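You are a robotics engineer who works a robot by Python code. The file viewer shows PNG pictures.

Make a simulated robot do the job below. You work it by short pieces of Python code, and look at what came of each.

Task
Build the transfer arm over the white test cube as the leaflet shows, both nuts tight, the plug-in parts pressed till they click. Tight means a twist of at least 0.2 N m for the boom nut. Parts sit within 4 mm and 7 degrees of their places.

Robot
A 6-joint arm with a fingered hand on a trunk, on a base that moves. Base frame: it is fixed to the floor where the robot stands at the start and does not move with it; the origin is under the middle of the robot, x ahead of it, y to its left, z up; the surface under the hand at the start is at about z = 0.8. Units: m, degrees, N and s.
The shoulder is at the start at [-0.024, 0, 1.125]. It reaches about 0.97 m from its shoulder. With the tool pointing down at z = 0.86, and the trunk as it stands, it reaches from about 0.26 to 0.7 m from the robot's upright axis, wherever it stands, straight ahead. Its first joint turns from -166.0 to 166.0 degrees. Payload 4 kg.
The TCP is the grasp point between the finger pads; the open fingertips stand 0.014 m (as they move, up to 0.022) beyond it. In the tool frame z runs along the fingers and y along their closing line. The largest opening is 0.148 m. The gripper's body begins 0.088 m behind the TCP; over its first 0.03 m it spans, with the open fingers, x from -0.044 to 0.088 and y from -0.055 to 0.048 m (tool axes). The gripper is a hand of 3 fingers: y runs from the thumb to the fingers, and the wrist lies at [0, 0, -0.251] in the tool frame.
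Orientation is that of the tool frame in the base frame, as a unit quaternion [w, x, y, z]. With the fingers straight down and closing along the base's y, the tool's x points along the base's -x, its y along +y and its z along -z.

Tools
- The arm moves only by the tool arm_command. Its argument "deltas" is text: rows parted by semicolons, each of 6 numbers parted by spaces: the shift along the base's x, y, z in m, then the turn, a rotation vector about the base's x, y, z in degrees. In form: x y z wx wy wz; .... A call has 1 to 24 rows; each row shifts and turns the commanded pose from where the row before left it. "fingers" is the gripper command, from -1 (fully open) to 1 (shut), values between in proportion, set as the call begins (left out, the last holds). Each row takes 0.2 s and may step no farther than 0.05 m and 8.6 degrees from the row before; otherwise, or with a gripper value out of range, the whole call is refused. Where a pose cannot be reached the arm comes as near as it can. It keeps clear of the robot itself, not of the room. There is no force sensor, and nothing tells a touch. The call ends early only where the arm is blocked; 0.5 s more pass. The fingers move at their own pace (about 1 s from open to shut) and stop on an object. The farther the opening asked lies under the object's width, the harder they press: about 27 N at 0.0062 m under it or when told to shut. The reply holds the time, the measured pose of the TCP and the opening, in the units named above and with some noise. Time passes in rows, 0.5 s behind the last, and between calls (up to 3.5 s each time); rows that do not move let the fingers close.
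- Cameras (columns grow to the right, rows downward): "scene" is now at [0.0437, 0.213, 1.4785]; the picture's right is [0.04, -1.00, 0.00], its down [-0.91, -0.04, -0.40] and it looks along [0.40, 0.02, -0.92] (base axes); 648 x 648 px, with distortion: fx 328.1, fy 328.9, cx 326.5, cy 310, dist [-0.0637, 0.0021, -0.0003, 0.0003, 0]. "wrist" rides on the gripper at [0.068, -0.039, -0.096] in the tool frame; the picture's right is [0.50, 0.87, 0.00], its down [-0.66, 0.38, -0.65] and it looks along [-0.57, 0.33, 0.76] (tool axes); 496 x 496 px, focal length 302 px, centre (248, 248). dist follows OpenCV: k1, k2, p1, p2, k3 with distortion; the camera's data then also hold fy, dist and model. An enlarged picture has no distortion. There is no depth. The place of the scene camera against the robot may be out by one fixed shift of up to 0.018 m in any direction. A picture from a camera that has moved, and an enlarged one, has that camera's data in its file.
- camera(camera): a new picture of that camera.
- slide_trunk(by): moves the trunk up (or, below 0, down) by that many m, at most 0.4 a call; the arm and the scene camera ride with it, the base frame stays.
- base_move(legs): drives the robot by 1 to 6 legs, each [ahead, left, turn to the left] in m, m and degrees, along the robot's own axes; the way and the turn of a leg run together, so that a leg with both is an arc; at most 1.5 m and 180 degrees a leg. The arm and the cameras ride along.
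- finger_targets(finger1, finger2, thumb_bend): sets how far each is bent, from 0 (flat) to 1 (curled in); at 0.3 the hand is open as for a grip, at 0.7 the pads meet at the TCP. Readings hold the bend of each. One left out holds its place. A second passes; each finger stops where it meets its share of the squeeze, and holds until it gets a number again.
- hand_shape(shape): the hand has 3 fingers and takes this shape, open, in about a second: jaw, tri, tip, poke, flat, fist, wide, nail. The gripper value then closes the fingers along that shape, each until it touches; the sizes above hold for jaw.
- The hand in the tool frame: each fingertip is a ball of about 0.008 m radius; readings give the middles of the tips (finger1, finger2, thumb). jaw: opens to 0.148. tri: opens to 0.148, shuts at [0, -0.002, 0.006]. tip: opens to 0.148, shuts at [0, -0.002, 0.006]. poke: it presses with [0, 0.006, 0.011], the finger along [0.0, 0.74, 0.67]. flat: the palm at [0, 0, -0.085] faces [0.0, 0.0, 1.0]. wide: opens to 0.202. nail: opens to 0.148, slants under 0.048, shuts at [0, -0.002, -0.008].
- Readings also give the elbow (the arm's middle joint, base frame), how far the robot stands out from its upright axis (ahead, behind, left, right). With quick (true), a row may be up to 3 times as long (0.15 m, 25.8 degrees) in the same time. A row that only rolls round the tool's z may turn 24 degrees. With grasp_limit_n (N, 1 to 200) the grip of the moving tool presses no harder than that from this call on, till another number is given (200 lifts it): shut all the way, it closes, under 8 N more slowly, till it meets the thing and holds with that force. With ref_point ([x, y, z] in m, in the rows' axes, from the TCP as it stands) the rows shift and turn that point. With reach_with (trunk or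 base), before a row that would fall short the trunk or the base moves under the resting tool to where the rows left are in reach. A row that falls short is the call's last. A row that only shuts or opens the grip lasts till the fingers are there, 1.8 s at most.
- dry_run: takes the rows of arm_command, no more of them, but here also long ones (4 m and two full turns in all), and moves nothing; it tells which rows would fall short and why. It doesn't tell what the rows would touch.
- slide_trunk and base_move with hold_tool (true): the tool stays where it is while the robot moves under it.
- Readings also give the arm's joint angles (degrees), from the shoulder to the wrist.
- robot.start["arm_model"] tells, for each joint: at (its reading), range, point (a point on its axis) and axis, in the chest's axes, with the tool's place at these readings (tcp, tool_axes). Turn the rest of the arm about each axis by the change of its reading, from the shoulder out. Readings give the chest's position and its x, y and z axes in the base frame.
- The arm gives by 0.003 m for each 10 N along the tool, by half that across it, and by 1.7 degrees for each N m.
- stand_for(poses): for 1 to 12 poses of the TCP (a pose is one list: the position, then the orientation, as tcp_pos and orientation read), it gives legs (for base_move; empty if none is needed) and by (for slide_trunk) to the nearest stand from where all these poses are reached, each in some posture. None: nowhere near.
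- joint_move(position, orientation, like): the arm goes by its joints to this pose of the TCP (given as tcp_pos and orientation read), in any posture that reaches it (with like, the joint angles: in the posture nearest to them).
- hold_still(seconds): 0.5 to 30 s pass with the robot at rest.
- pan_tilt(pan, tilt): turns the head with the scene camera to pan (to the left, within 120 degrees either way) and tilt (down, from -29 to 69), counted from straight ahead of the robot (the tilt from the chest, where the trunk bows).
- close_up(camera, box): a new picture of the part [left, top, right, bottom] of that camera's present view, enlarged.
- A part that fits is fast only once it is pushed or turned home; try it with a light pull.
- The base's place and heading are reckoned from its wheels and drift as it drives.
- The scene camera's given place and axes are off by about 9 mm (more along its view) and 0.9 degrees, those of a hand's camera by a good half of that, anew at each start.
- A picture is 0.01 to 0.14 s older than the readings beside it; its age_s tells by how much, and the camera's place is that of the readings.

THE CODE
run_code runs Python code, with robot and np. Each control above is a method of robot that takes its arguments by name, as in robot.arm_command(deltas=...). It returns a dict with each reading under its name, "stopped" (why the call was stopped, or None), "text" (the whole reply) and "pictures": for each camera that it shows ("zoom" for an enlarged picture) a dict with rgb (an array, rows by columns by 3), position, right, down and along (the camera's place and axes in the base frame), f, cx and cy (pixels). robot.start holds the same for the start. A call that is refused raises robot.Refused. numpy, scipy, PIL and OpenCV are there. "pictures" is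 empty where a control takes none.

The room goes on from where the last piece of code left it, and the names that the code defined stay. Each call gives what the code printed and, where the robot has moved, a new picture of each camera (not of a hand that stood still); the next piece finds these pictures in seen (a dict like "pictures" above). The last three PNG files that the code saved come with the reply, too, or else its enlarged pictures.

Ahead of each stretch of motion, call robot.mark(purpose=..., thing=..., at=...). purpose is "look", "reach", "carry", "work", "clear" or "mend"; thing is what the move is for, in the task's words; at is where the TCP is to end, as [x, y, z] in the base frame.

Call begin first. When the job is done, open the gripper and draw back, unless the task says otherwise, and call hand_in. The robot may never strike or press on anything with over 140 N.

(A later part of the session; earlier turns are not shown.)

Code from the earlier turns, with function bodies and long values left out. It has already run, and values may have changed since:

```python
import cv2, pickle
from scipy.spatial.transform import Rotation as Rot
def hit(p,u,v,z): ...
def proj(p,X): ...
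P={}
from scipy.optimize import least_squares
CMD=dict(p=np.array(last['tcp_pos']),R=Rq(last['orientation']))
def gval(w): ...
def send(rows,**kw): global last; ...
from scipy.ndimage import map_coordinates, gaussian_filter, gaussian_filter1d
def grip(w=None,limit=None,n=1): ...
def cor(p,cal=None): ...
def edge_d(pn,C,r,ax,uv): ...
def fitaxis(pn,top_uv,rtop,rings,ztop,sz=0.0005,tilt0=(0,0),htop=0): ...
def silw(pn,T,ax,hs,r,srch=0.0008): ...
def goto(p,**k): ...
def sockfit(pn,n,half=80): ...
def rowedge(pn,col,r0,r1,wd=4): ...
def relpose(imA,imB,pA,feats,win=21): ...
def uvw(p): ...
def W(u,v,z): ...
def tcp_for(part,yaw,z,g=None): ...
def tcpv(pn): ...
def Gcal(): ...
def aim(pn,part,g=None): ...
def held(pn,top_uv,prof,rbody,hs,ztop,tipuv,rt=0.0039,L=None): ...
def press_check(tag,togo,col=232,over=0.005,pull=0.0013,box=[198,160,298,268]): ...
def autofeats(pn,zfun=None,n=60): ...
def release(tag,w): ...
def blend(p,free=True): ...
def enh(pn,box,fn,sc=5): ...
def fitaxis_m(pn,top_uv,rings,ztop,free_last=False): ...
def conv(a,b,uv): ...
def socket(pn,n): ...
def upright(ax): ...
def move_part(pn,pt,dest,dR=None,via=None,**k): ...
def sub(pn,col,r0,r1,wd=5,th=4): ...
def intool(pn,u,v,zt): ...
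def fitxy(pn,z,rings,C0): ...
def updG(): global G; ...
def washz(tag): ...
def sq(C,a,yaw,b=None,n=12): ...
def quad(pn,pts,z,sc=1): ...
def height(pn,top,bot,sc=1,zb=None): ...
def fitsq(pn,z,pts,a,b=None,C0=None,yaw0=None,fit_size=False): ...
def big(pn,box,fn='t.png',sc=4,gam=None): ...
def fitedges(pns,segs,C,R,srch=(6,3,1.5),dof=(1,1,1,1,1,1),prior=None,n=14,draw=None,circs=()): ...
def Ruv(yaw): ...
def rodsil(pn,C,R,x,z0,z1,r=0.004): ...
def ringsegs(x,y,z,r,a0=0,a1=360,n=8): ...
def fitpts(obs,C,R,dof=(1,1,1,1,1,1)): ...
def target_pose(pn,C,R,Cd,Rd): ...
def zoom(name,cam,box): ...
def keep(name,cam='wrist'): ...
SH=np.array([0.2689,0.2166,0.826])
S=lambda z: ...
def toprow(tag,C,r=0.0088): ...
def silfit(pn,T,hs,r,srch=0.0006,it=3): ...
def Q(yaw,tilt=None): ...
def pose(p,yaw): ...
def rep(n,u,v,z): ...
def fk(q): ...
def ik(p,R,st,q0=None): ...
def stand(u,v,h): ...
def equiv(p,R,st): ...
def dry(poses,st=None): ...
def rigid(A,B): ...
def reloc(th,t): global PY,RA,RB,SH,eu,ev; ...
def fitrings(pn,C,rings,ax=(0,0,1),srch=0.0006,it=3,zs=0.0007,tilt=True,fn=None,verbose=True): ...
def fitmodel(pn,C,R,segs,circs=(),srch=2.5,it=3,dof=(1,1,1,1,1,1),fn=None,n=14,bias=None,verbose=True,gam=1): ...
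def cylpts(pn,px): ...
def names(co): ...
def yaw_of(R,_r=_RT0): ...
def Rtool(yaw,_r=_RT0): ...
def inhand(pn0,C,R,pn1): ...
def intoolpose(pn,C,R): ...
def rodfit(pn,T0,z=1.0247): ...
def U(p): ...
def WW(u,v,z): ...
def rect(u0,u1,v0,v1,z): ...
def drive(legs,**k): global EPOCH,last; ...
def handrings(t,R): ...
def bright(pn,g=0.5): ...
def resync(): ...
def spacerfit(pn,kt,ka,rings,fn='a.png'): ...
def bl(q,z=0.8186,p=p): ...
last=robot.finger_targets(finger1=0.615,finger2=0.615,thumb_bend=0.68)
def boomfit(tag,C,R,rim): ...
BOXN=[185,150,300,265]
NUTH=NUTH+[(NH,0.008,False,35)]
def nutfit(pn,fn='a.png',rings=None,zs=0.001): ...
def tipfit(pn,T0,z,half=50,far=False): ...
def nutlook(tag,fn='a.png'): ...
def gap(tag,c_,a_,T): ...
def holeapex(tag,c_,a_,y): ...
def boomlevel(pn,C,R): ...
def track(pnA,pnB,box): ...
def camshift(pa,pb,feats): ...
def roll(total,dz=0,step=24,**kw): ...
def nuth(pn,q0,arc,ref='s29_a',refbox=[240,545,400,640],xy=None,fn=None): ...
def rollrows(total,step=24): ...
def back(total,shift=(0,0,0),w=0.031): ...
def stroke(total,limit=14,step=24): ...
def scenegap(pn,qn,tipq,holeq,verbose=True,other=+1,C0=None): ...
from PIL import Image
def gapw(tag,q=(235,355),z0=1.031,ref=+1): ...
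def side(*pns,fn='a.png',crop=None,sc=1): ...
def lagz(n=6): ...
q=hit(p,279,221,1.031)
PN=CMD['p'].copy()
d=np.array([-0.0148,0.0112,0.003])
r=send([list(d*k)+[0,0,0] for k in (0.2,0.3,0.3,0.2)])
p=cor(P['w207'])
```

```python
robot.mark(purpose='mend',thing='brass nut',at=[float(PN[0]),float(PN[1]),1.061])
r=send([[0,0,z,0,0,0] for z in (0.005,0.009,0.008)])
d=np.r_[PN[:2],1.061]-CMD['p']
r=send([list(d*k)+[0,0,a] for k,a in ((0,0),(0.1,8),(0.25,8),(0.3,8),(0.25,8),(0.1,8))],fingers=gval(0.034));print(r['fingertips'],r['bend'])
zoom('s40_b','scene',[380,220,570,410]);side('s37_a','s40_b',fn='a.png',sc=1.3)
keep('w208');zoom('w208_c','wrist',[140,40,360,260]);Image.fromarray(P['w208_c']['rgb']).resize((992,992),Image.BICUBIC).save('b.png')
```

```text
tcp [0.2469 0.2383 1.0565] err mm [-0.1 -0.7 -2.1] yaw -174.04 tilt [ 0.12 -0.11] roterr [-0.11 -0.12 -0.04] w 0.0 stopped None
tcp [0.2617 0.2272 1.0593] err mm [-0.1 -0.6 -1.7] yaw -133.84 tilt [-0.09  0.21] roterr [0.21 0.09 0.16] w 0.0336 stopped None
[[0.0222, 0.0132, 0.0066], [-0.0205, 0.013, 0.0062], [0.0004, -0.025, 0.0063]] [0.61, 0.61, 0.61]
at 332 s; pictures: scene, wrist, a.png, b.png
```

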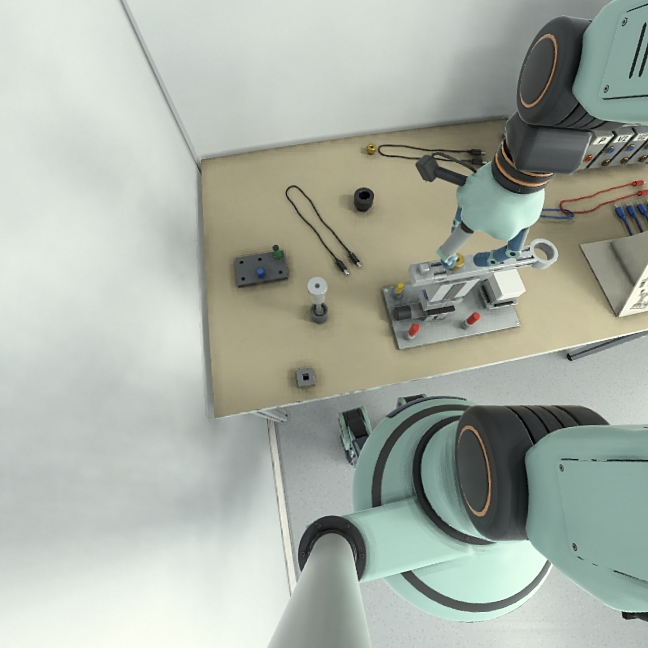

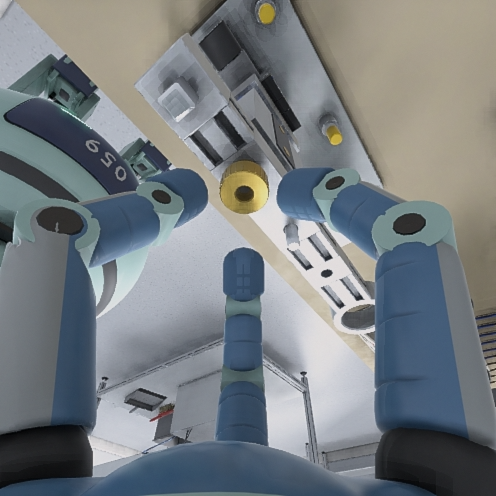

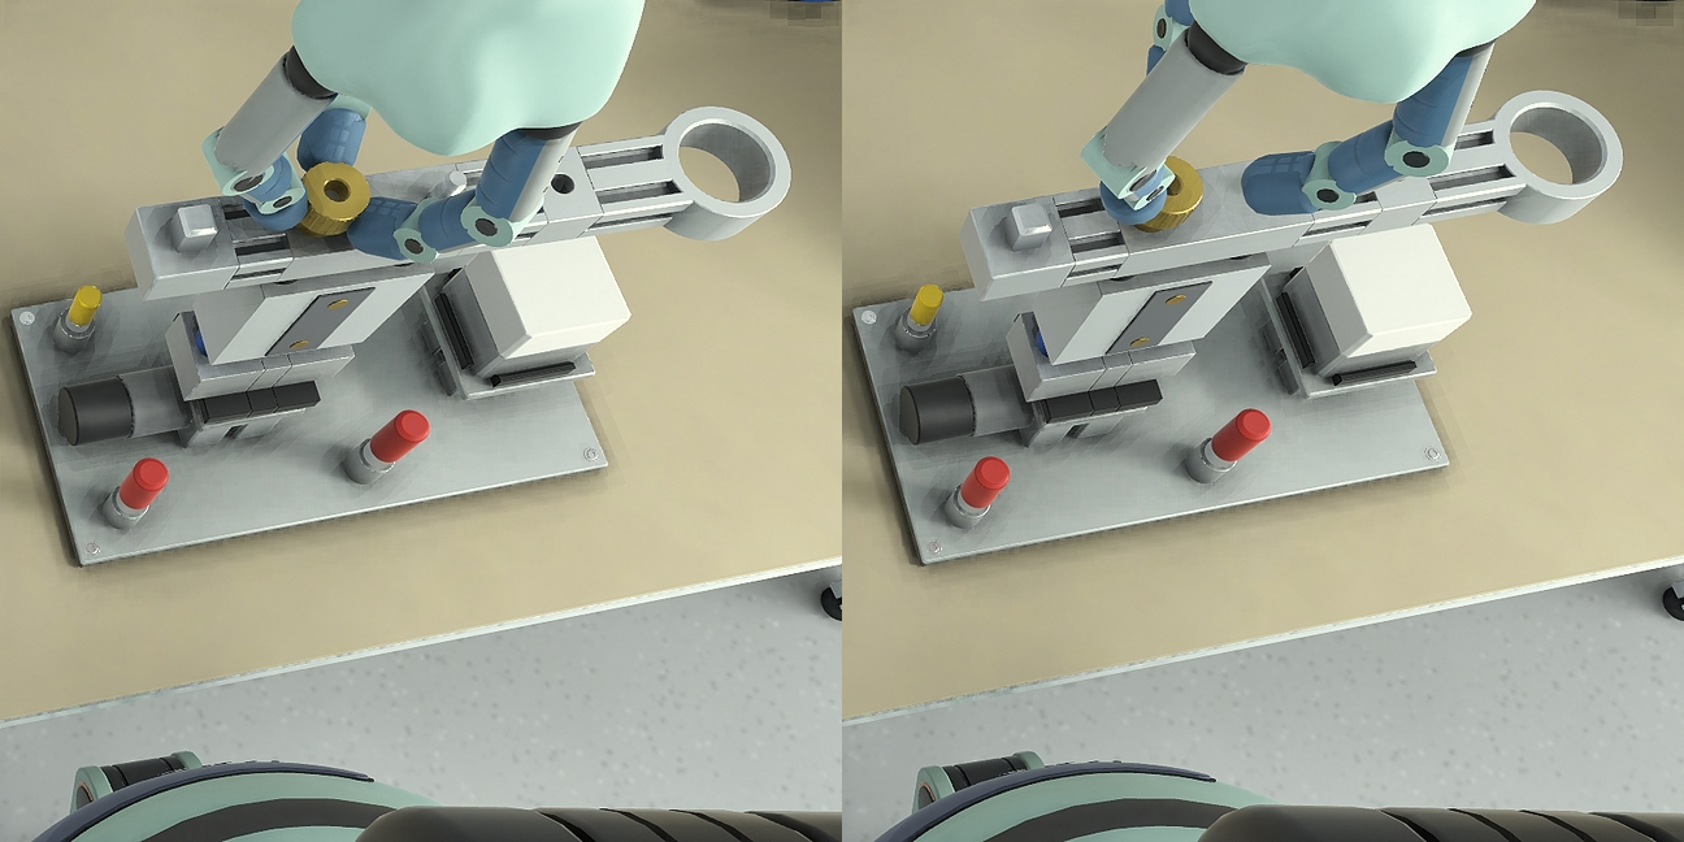

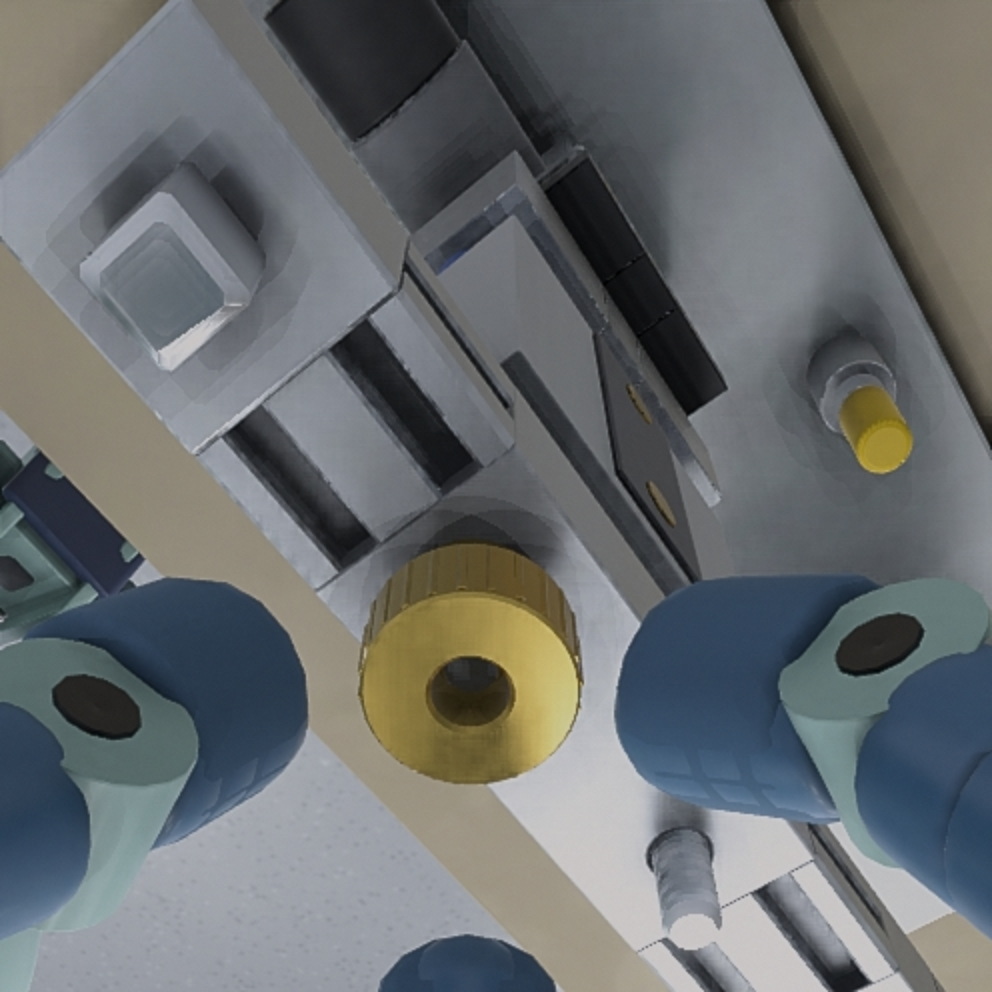

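```python
zoom('w208_a','wrist',[203,145,286,228]);p=cor(P['w208_a'])
q=proj(p,hit(cor(P['w208_c']),235.5,344,1.031)[None])[0];print(q)
NT=NUTH[:4]
c_,a_=fitrings('w208_a',hit(p,*q,1.031),NT,zs=0.002,srch=0.0005,it=4,fn='a.png')
print('nut-tcp',(c_-tcpv('w208_a'))*1e3,'tcpv-CMD',(tcpv('w208_a')-CMD['p'])*1e3,uvw(c_))
```

```text
[247.6937 284.4159]
C [0.2632 0.2317 1.0344] tilt [-0.06  0.54] mad px 1.21 bottom [0.2632 0.2316 1.0224]
nut-tcp [  1.5784   4.0235 -25.9574] tcpv-CMD [-0.1837 -0.0696 -0.6499] [-0.026   0.0023  1.0344]
at 332 s; pictures: a.png
```

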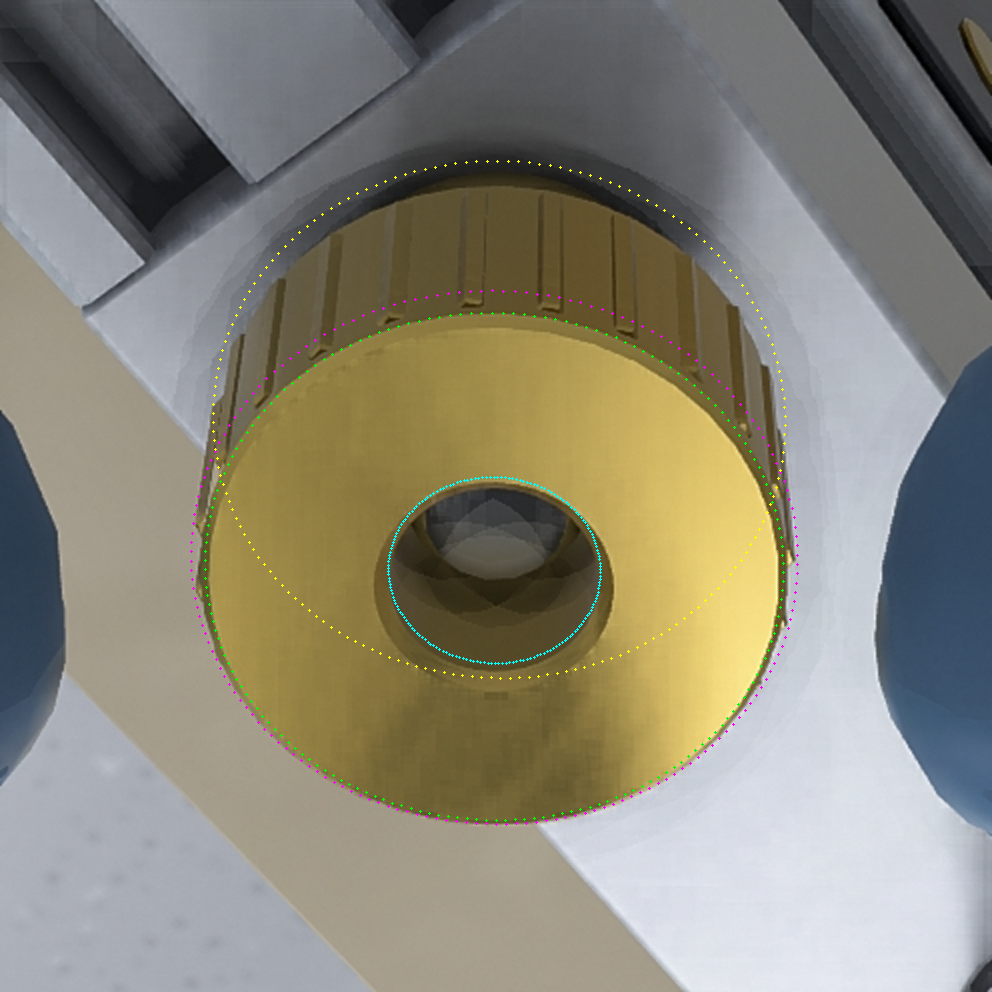

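```python
c_,a_=fitrings('w208_a',hit(p,247,291,1.031),NT,zs=0.002,srch=0.0004,it=4,fn='a.png')
print('nut-tcp',(c_-tcpv('w208_a'))*1e3,uvw(c_))
segs2=[((-0.088,0.015,0),(-0.06,0.015,0)),((-0.088,-0.015,0),(-0.06,-0.015,0)),((-0.036,-0.015,0),(-0.028,-0.015,0)),((0.0,-0.015,0),(0.036,-0.015,0)),((-0.036,0.015,0),(-0.012,0.015,0))]
circs2=[((0.024,0,0),0.0047,(100,260))]
C,R=fitmodel('w208_c',np.r_[SH[:2],1.0085],Ruv(23.5),segs2,circs2,dof=(1,1,1,0,0,1),srch=5,it=5,fn='b.png')
```

```text
C [0.2625 0.2293 1.0308] tilt [0.77 1.72] mad px 0.33 bottom [0.2623 0.2289 1.0189]
nut-tcp [  0.8934   1.5748 -29.5156] [-0.024   0.0006  1.0308]
w208_c C [0.2714 0.2043 1.0049] uv [ 2.45 -1.46] yaw 22.63 tilt [0. 0.] res [0.1, -0.2, 0.3, 0.0, 0.1, 0.0]
at 332 s; pictures: a.png, b.png
```

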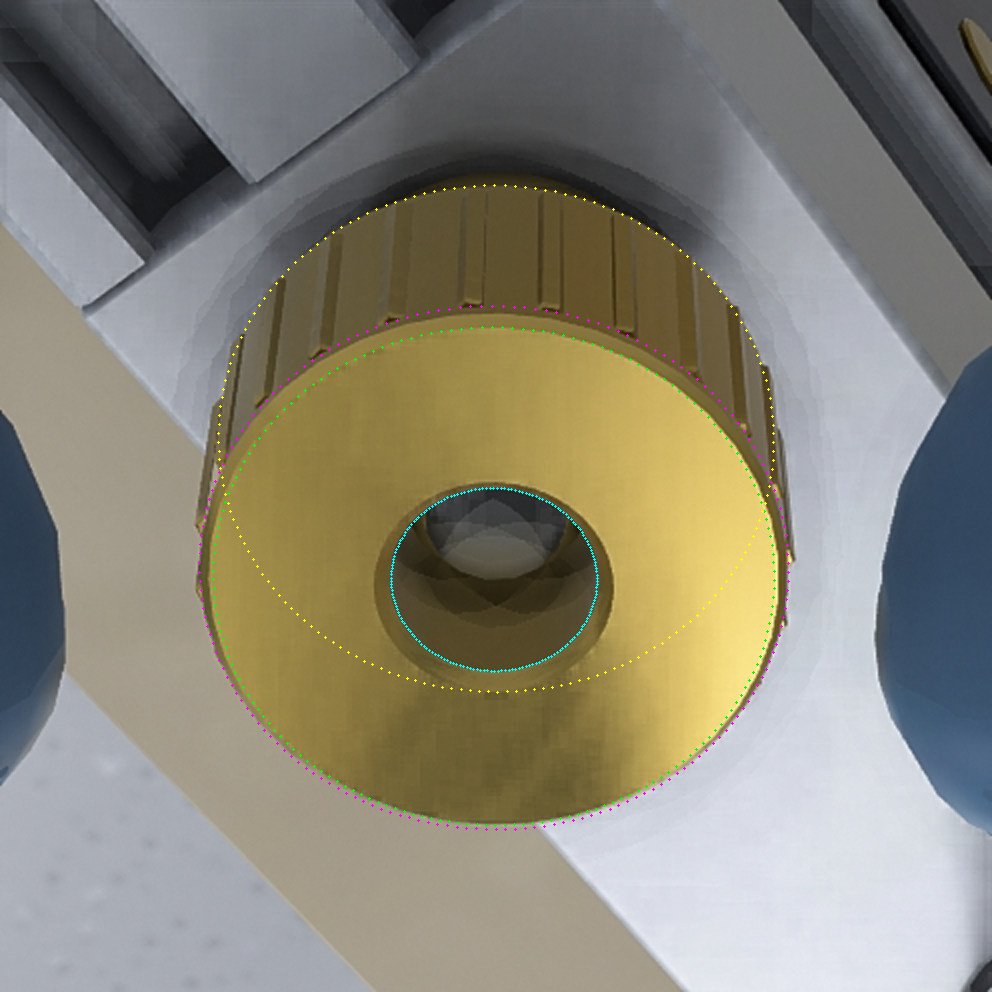

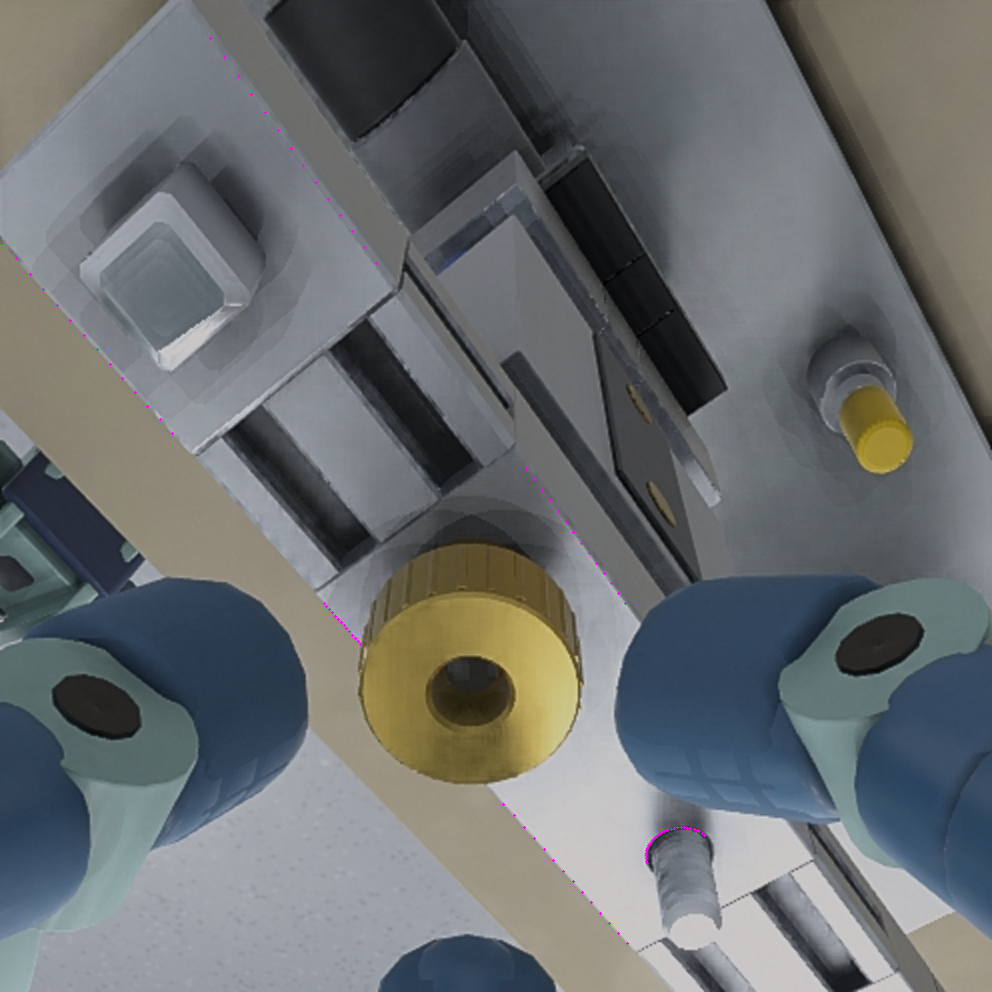

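```python
PN=np.array([0.2631,0.2287,1.0336])
robot.mark(purpose='mend',thing='brass nut',at=[float(x) for x in PN])
d=PN-CMD['p']
r=send([[d[0]*a,d[1]*a,d[2]*k,0,0,0] for a,k in ((0.6,0.22),(0.4,0.33),(0,0.28),(0,0.17))])
r=grip(w=0.015,limit=27)
zoom('w209_a','wrist',BOXN);keep('w209');zoom('w209_c','wrist',[140,40,360,260])
side('w204_a','w209_a',sc=1.5)
```

```text
tcp [0.2627 0.2291 1.0307] err mm [-0.4  0.4 -2.9] yaw -134.10 tilt [-0.19  0.17] roterr [ 0.17  0.19 -0.1 ] w 0.0336 stopped None
tcp [0.2629 0.2289 1.0302] err mm [-0.2  0.2 -3.4] yaw -134.10 tilt [-0.19  0.17] roterr [ 0.17  0.19 -0.1 ] w 0.0218 stopped None
tips [[0.0139, 0.0079, 0.0045], [-0.0141, 0.009, 0.0059], [0.0001, -0.0156, 0.0047]] bend [0.66, 0.66, 0.64]
at 335 s; pictures: scene, wrist, a.png
```

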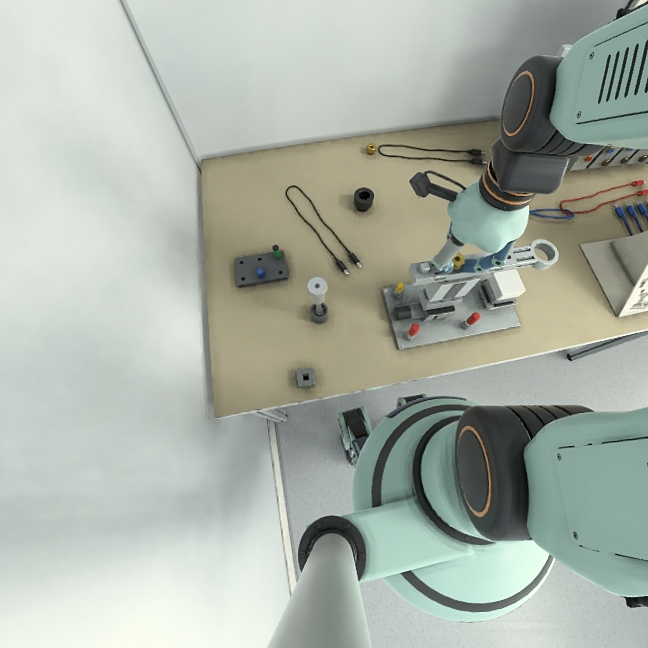

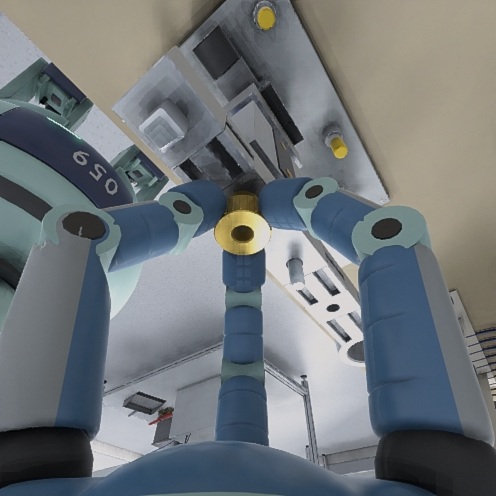

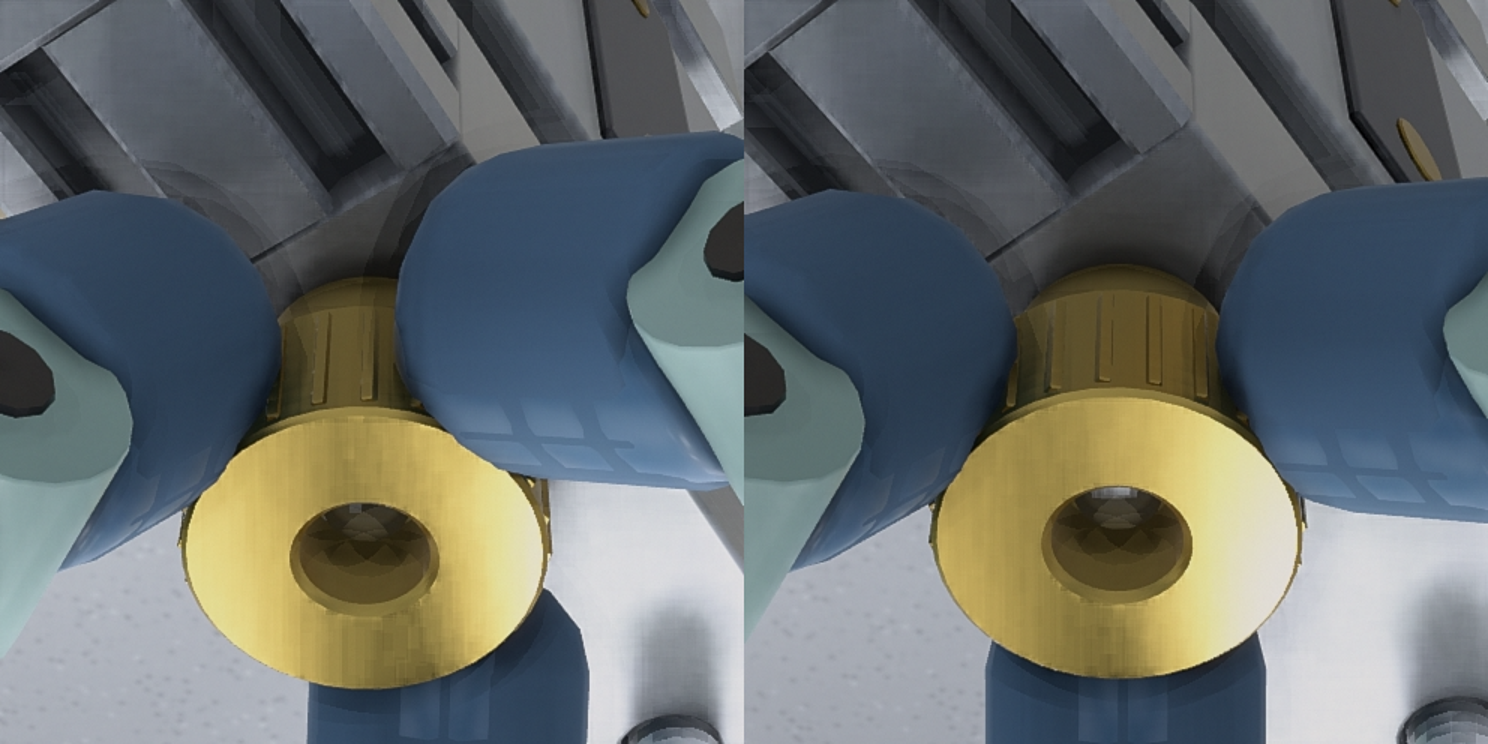

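```python
robot.mark(purpose='work',thing='brass nut',at=[float(x) for x in PN])
r=send([[0,0,0,0,0,a] for a in (-3,-5,-5,-4,-3)]);print(r['fingertips'],r['bend'],r['joint angles'])
zoom('w210_a','wrist',BOXN);keep('w210');zoom('w210_c','wrist',[140,40,360,260])
side('w209_a','w210_a',sc=1.5)
zoom('s41_b','scene',[380,220,570,410]);side('s37_a','s41_b',fn='b.png',sc=1.3)
```

```text
tcp [0.2631 0.2294 1.0305] err mm [ 0.   0.7 -3.1] yaw -153.87 tilt [0.09 0.14] roterr [ 0.14 -0.09  0.13] w 0.0211 stopped None
[[0.0138, 0.0054, 0.004], [-0.0128, 0.011, 0.0051], [0.0001, -0.0156, 0.0047]] [0.67, 0.66, 0.65] [12.9, -11.2, 0.0, 139.4, 2.8, 44.3, 72.7]
at 337 s; pictures: scene, wrist, a.png, b.png
```

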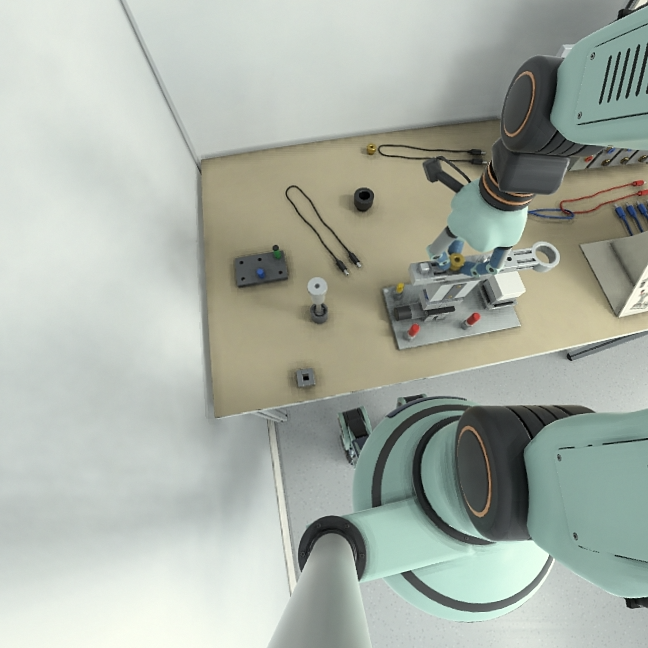

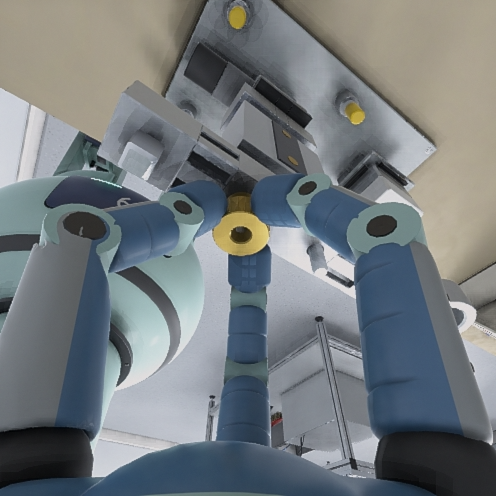

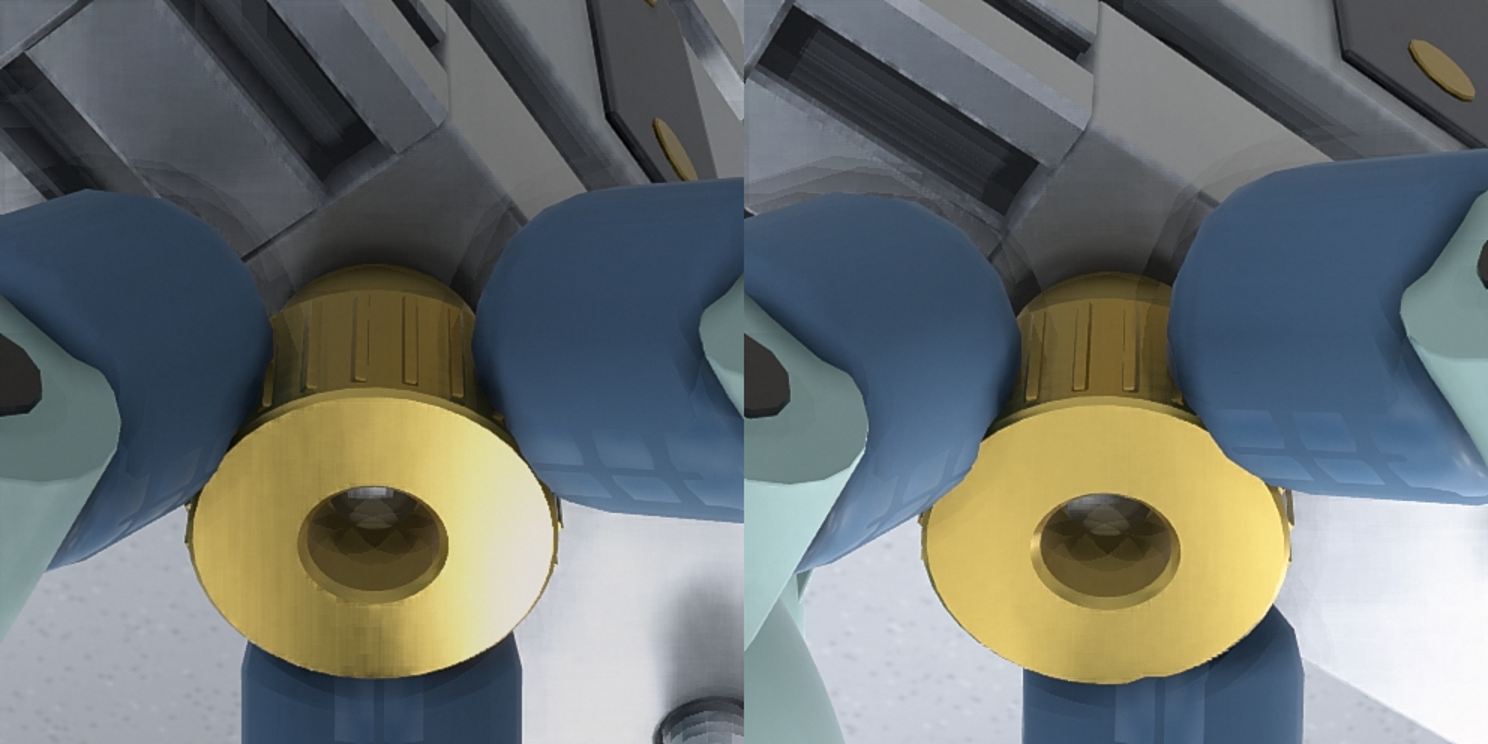

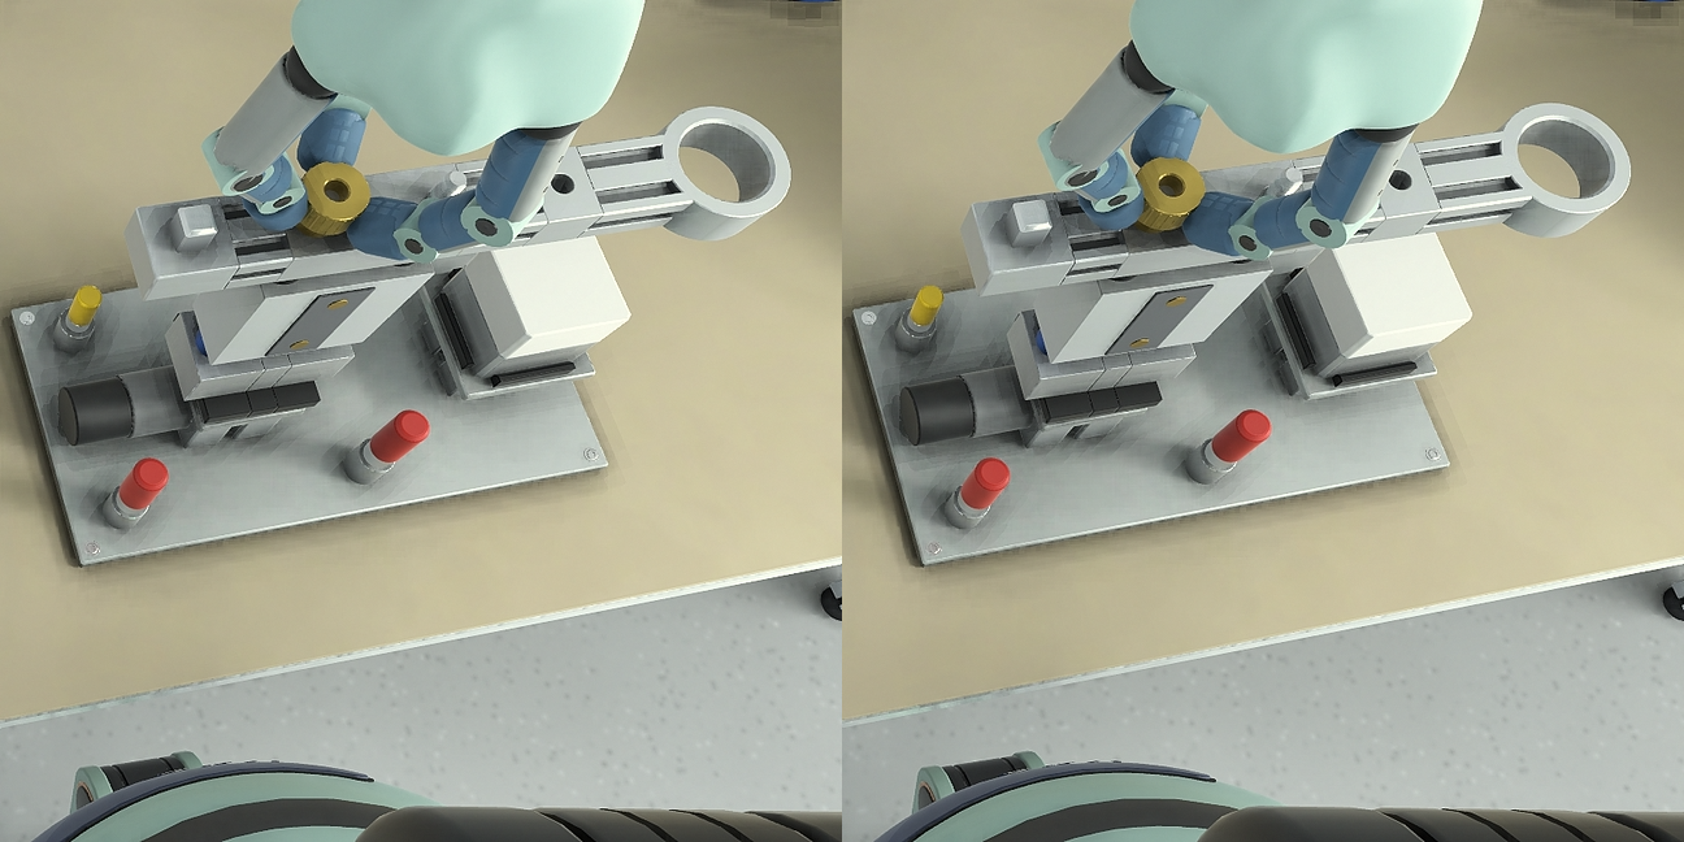

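```python
r=send([[0,0,0,0,0,a] for a in (-3,-5,-4,-3)]);print(r['fingertips'],r['bend'],r['joint angles'])
zoom('w211_a','wrist',BOXN);keep('w211');zoom('w211_c','wrist',[140,40,360,260])
side('w210_a','w211_a',sc=1.5)
Image.fromarray(P['w211']['rgb']).resize((992,992),Image.BICUBIC).save('b.png')
```

```text
tcp [0.2693 0.2335 1.0346] err mm [6.2 4.8 1. ] yaw -169.09 tilt [0.89 0.32] roterr [ 0.32 -0.89 -0.09] w 0.009 stopped None
[[0.0039, 0.0041, 0.0012], [-0.0096, -0.0118, -0.0013], [0.0003, -0.0021, -0.0014]] [0.73, 0.74, 0.76] [12.5, -11.6, 0.0, 138.6, 2.6, 44.6, 88.6]
at 339 s; pictures: scene, wrist, a.png, b.png
```

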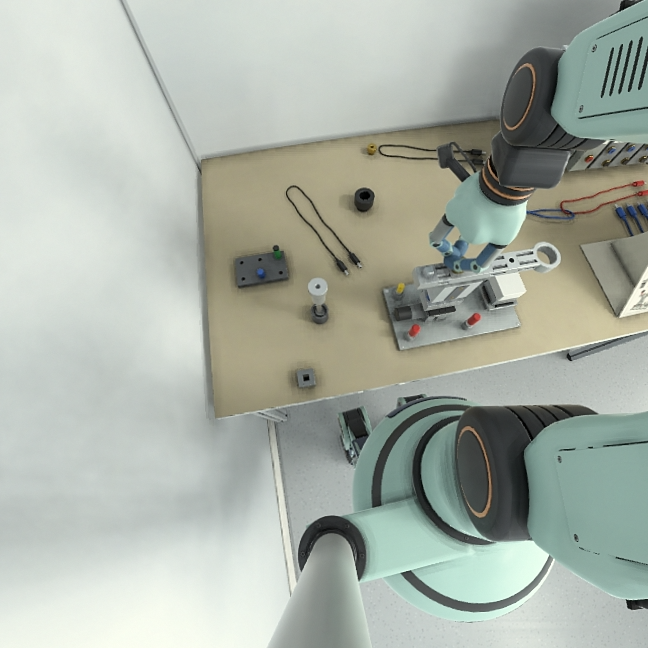

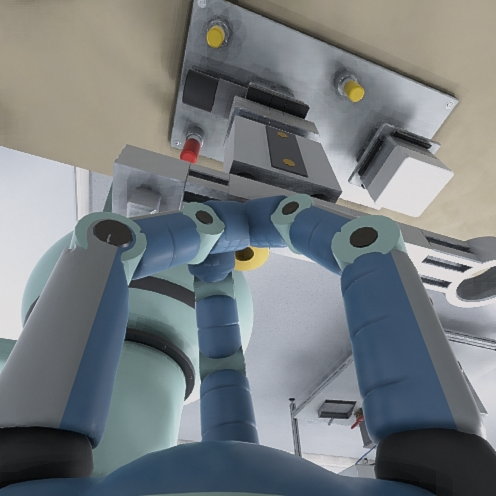

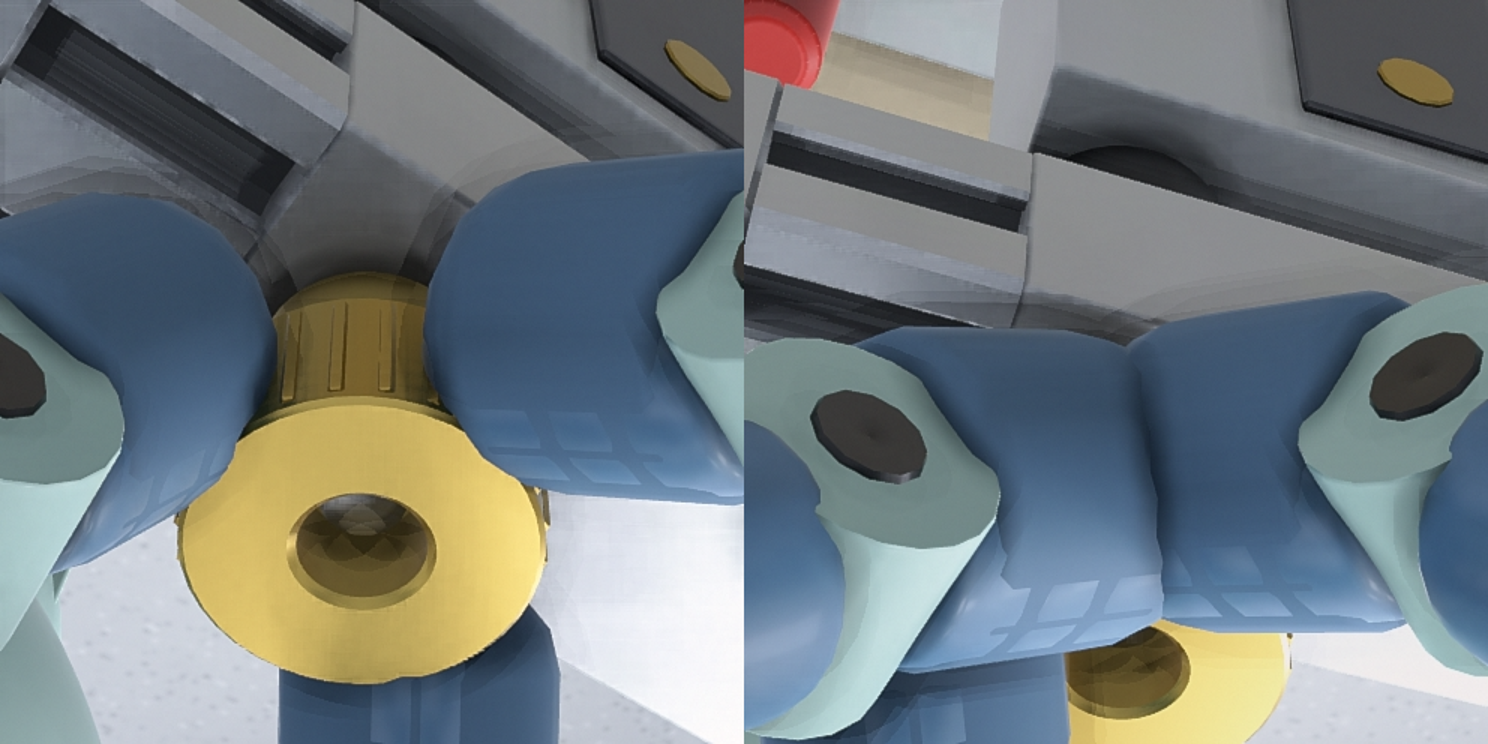

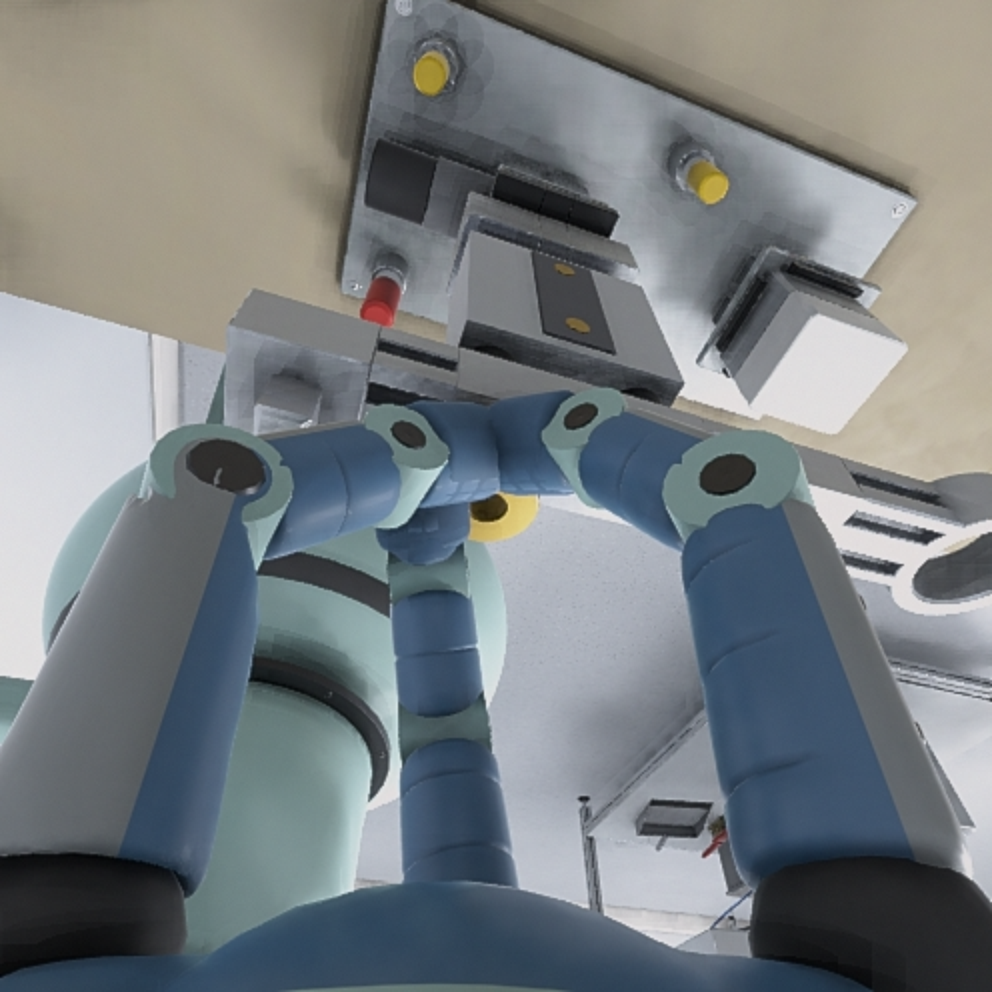

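```python
def gray(p):
    I=cv2.cvtColor(p['rgb'],cv2.COLOR_RGB2GRAY).astype(np.float32);I=gaussian_filter(I,0.6);return I-gaussian_filter(I,6)
def stillmatch(pa,pb,mask,zs,n=150,h=7,minc=0.85):
    A,B=cor(P[pa]),cor(P[pb]);IA,IB=gray(A),gray(B)
    pts=cv2.goodFeaturesToTrack(IA,n,0.01,7,mask=mask,blockSize=7).reshape(-1,2)
    gx,gy=np.meshgrid(np.arange(-h,h+1),np.arange(-h,h+1));g=np.c_[gx.ravel(),gy.ravel()];out=[]
    def rays(p,uv): return (uv[:,:1]-p['cx'])/p['f']*p['right']+(uv[:,1:]-p['cy'])/p['f']*p['down']+p['along']
    for q in pts:
        uv=q+g;T=map_coordinates(IA,[uv[:,1],uv[:,0]],order=1);T=(T-T.mean())/(T.std()+1e-6);D=rays(A,uv);best=(-1,)
        for z in zs:
            t=(z-A['position'][2])/D[:,2]
            if (t<0).any():continue
            u2=proj(B,A['position']+D*t[:,None])
            if u2.min()<4 or u2.max()>B['rgb'].shape[0]-5:continue
            for s in [(a,b) for a in (-3,-1.5,0,1.5,3) for b in (-3,-1.5,0,1.5,3)]:
                J=map_coordinates(IB,[u2[:,1]+s[1],u2[:,0]+s[0]],order=1);c=(T*(J-J.mean())).mean()/(J.std()+1e-6)
                if c>best[0]:best=(c,z,u2,s)
        if best[0]<0.6:continue
        c,z,u2,s=best
        def f_(s): J=map_coordinates(IB,[u2[:,1]+s[1],u2[:,0]+s[0]],order=1);return (J-J.mean())/(J.std()+1e-6)-T
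        so=least_squares(f_,np.array(s,float),diff_step=None,x_scale=0.3);c=1-so.cost/len(T)
        H=np.linalg.eigvalsh(so.jac.T@so.jac/len(T))
        if c>minc and H[0]>0.02:out.append((q,u2[len(g)//2]+so.x,z,c))
    return out
def stillpose(pa,pb,M):
    A,B=cor(P[pa]),cor(P[pb]);qa=np.array([m[0] for m in M]);qb=np.array([m[1] for m in M]);z0=np.array([m[2] for m in M])
    D=(qa[:,:1]-A['cx'])/A['f']*A['right']+(qa[:,1:]-A['cy'])/A['f']*A['down']+A['along'];i0=D[:,2]/(z0-A['position'][2])
    def cam(x):
        q=dict(B);Rr=Rot.from_rotvec(x[:3]);tb=tcpv(pb);q['position']=tb+Rr.apply(B['position']-tb)+x[3:6]
        for k in('right','down','along'):q[k]=Rr.apply(B[k])
        return q
    def f_(x): return np.r_[(proj(cam(x),A['position']+D/x[6:,None])-qb).ravel(),(x[6:]-i0)/0.8*0.2,x[3:6]/0.002*0.2]
    s=least_squares(f_,np.r_[np.zeros(6),i0],x_scale='jac',loss='cauchy',f_scale=0.15);q=cam(s.x)
    MA=np.c_[A['right'],A['down'],A['along']];MB=np.c_[q['right'],q['down'],q['along']]
    rv=np.degrees(Rot.from_matrix(MB@MA.T).as_rotvec());cov=np.linalg.inv(s.jac.T@s.jac)*0.15**2
    print(pa,pb,'n',len(M),'turn',np.round(rv,3),'sd',np.round(np.degrees(np.sqrt(np.diag(cov)[:3])),3),'tcp shift',np.round((tcpv(pb)+s.x[3:6]-tcpv(pa))*1e3,2),'mad',np.round(np.median(abs(s.fun[:2*len(M)])),2))
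    return rv
def handmask(p,extra=()):
    im=p['rgb'].astype(int);m=np.full(im.shape[:2],255,np.uint8)
    for poly in [[(0,496),(0,440),(35,215),(80,200),(165,178),(330,170),(410,200),(440,240),(496,430),(496,496)]]:pass
    for poly in [[(0,496),(0,430),(35,210),(170,175),(260,170),(330,168),(420,200),(440,245),(496,420),(496,496),(350,496),(355,280),(285,250),(280,435),(210,435),(212,250),(120,280),(110,496)],[(100,496),(150,450),(240,430),(340,450),(400,496)]]+list(extra):cv2.fillPoly(m,[np.int32(poly)],0)
    return cv2.erode(m,np.ones((13,13),np.uint8))
mk=handmask(P['w209'],[[(105,110),(175,45),(225,95),(255,75),(310,170),(375,330),(370,370),(335,365),(170,185)]])
M=stillmatch('w209','w210',mk,[0,0.3,0.5,0.65,0.75,0.80,0.83,0.86],n=200)
stillpose('w209','w210',M)
im=P['w209']['rgb'].copy()
for m in M:cv2.circle(im,tuple(int(round(x)) for x in m[0]),3,(255,0,255),1)
im2=P['w210']['rgb'].copy()
for m in M:cv2.circle(im2,tuple(int(round(x)) for x in m[1]),3,(255,0,255),1)
Image.fromarray(np.hstack([im,im2])).resize((1600,800),Image.BICUBIC).save('a.png')
```

```text
w209 w210 n 27 turn [ -0.033  -0.315 -19.771] sd [0.113 0.246 0.099] tcp shift [-0.09 -0.08 -1.76] mad 0.01
at 339 s; pictures: a.png
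```

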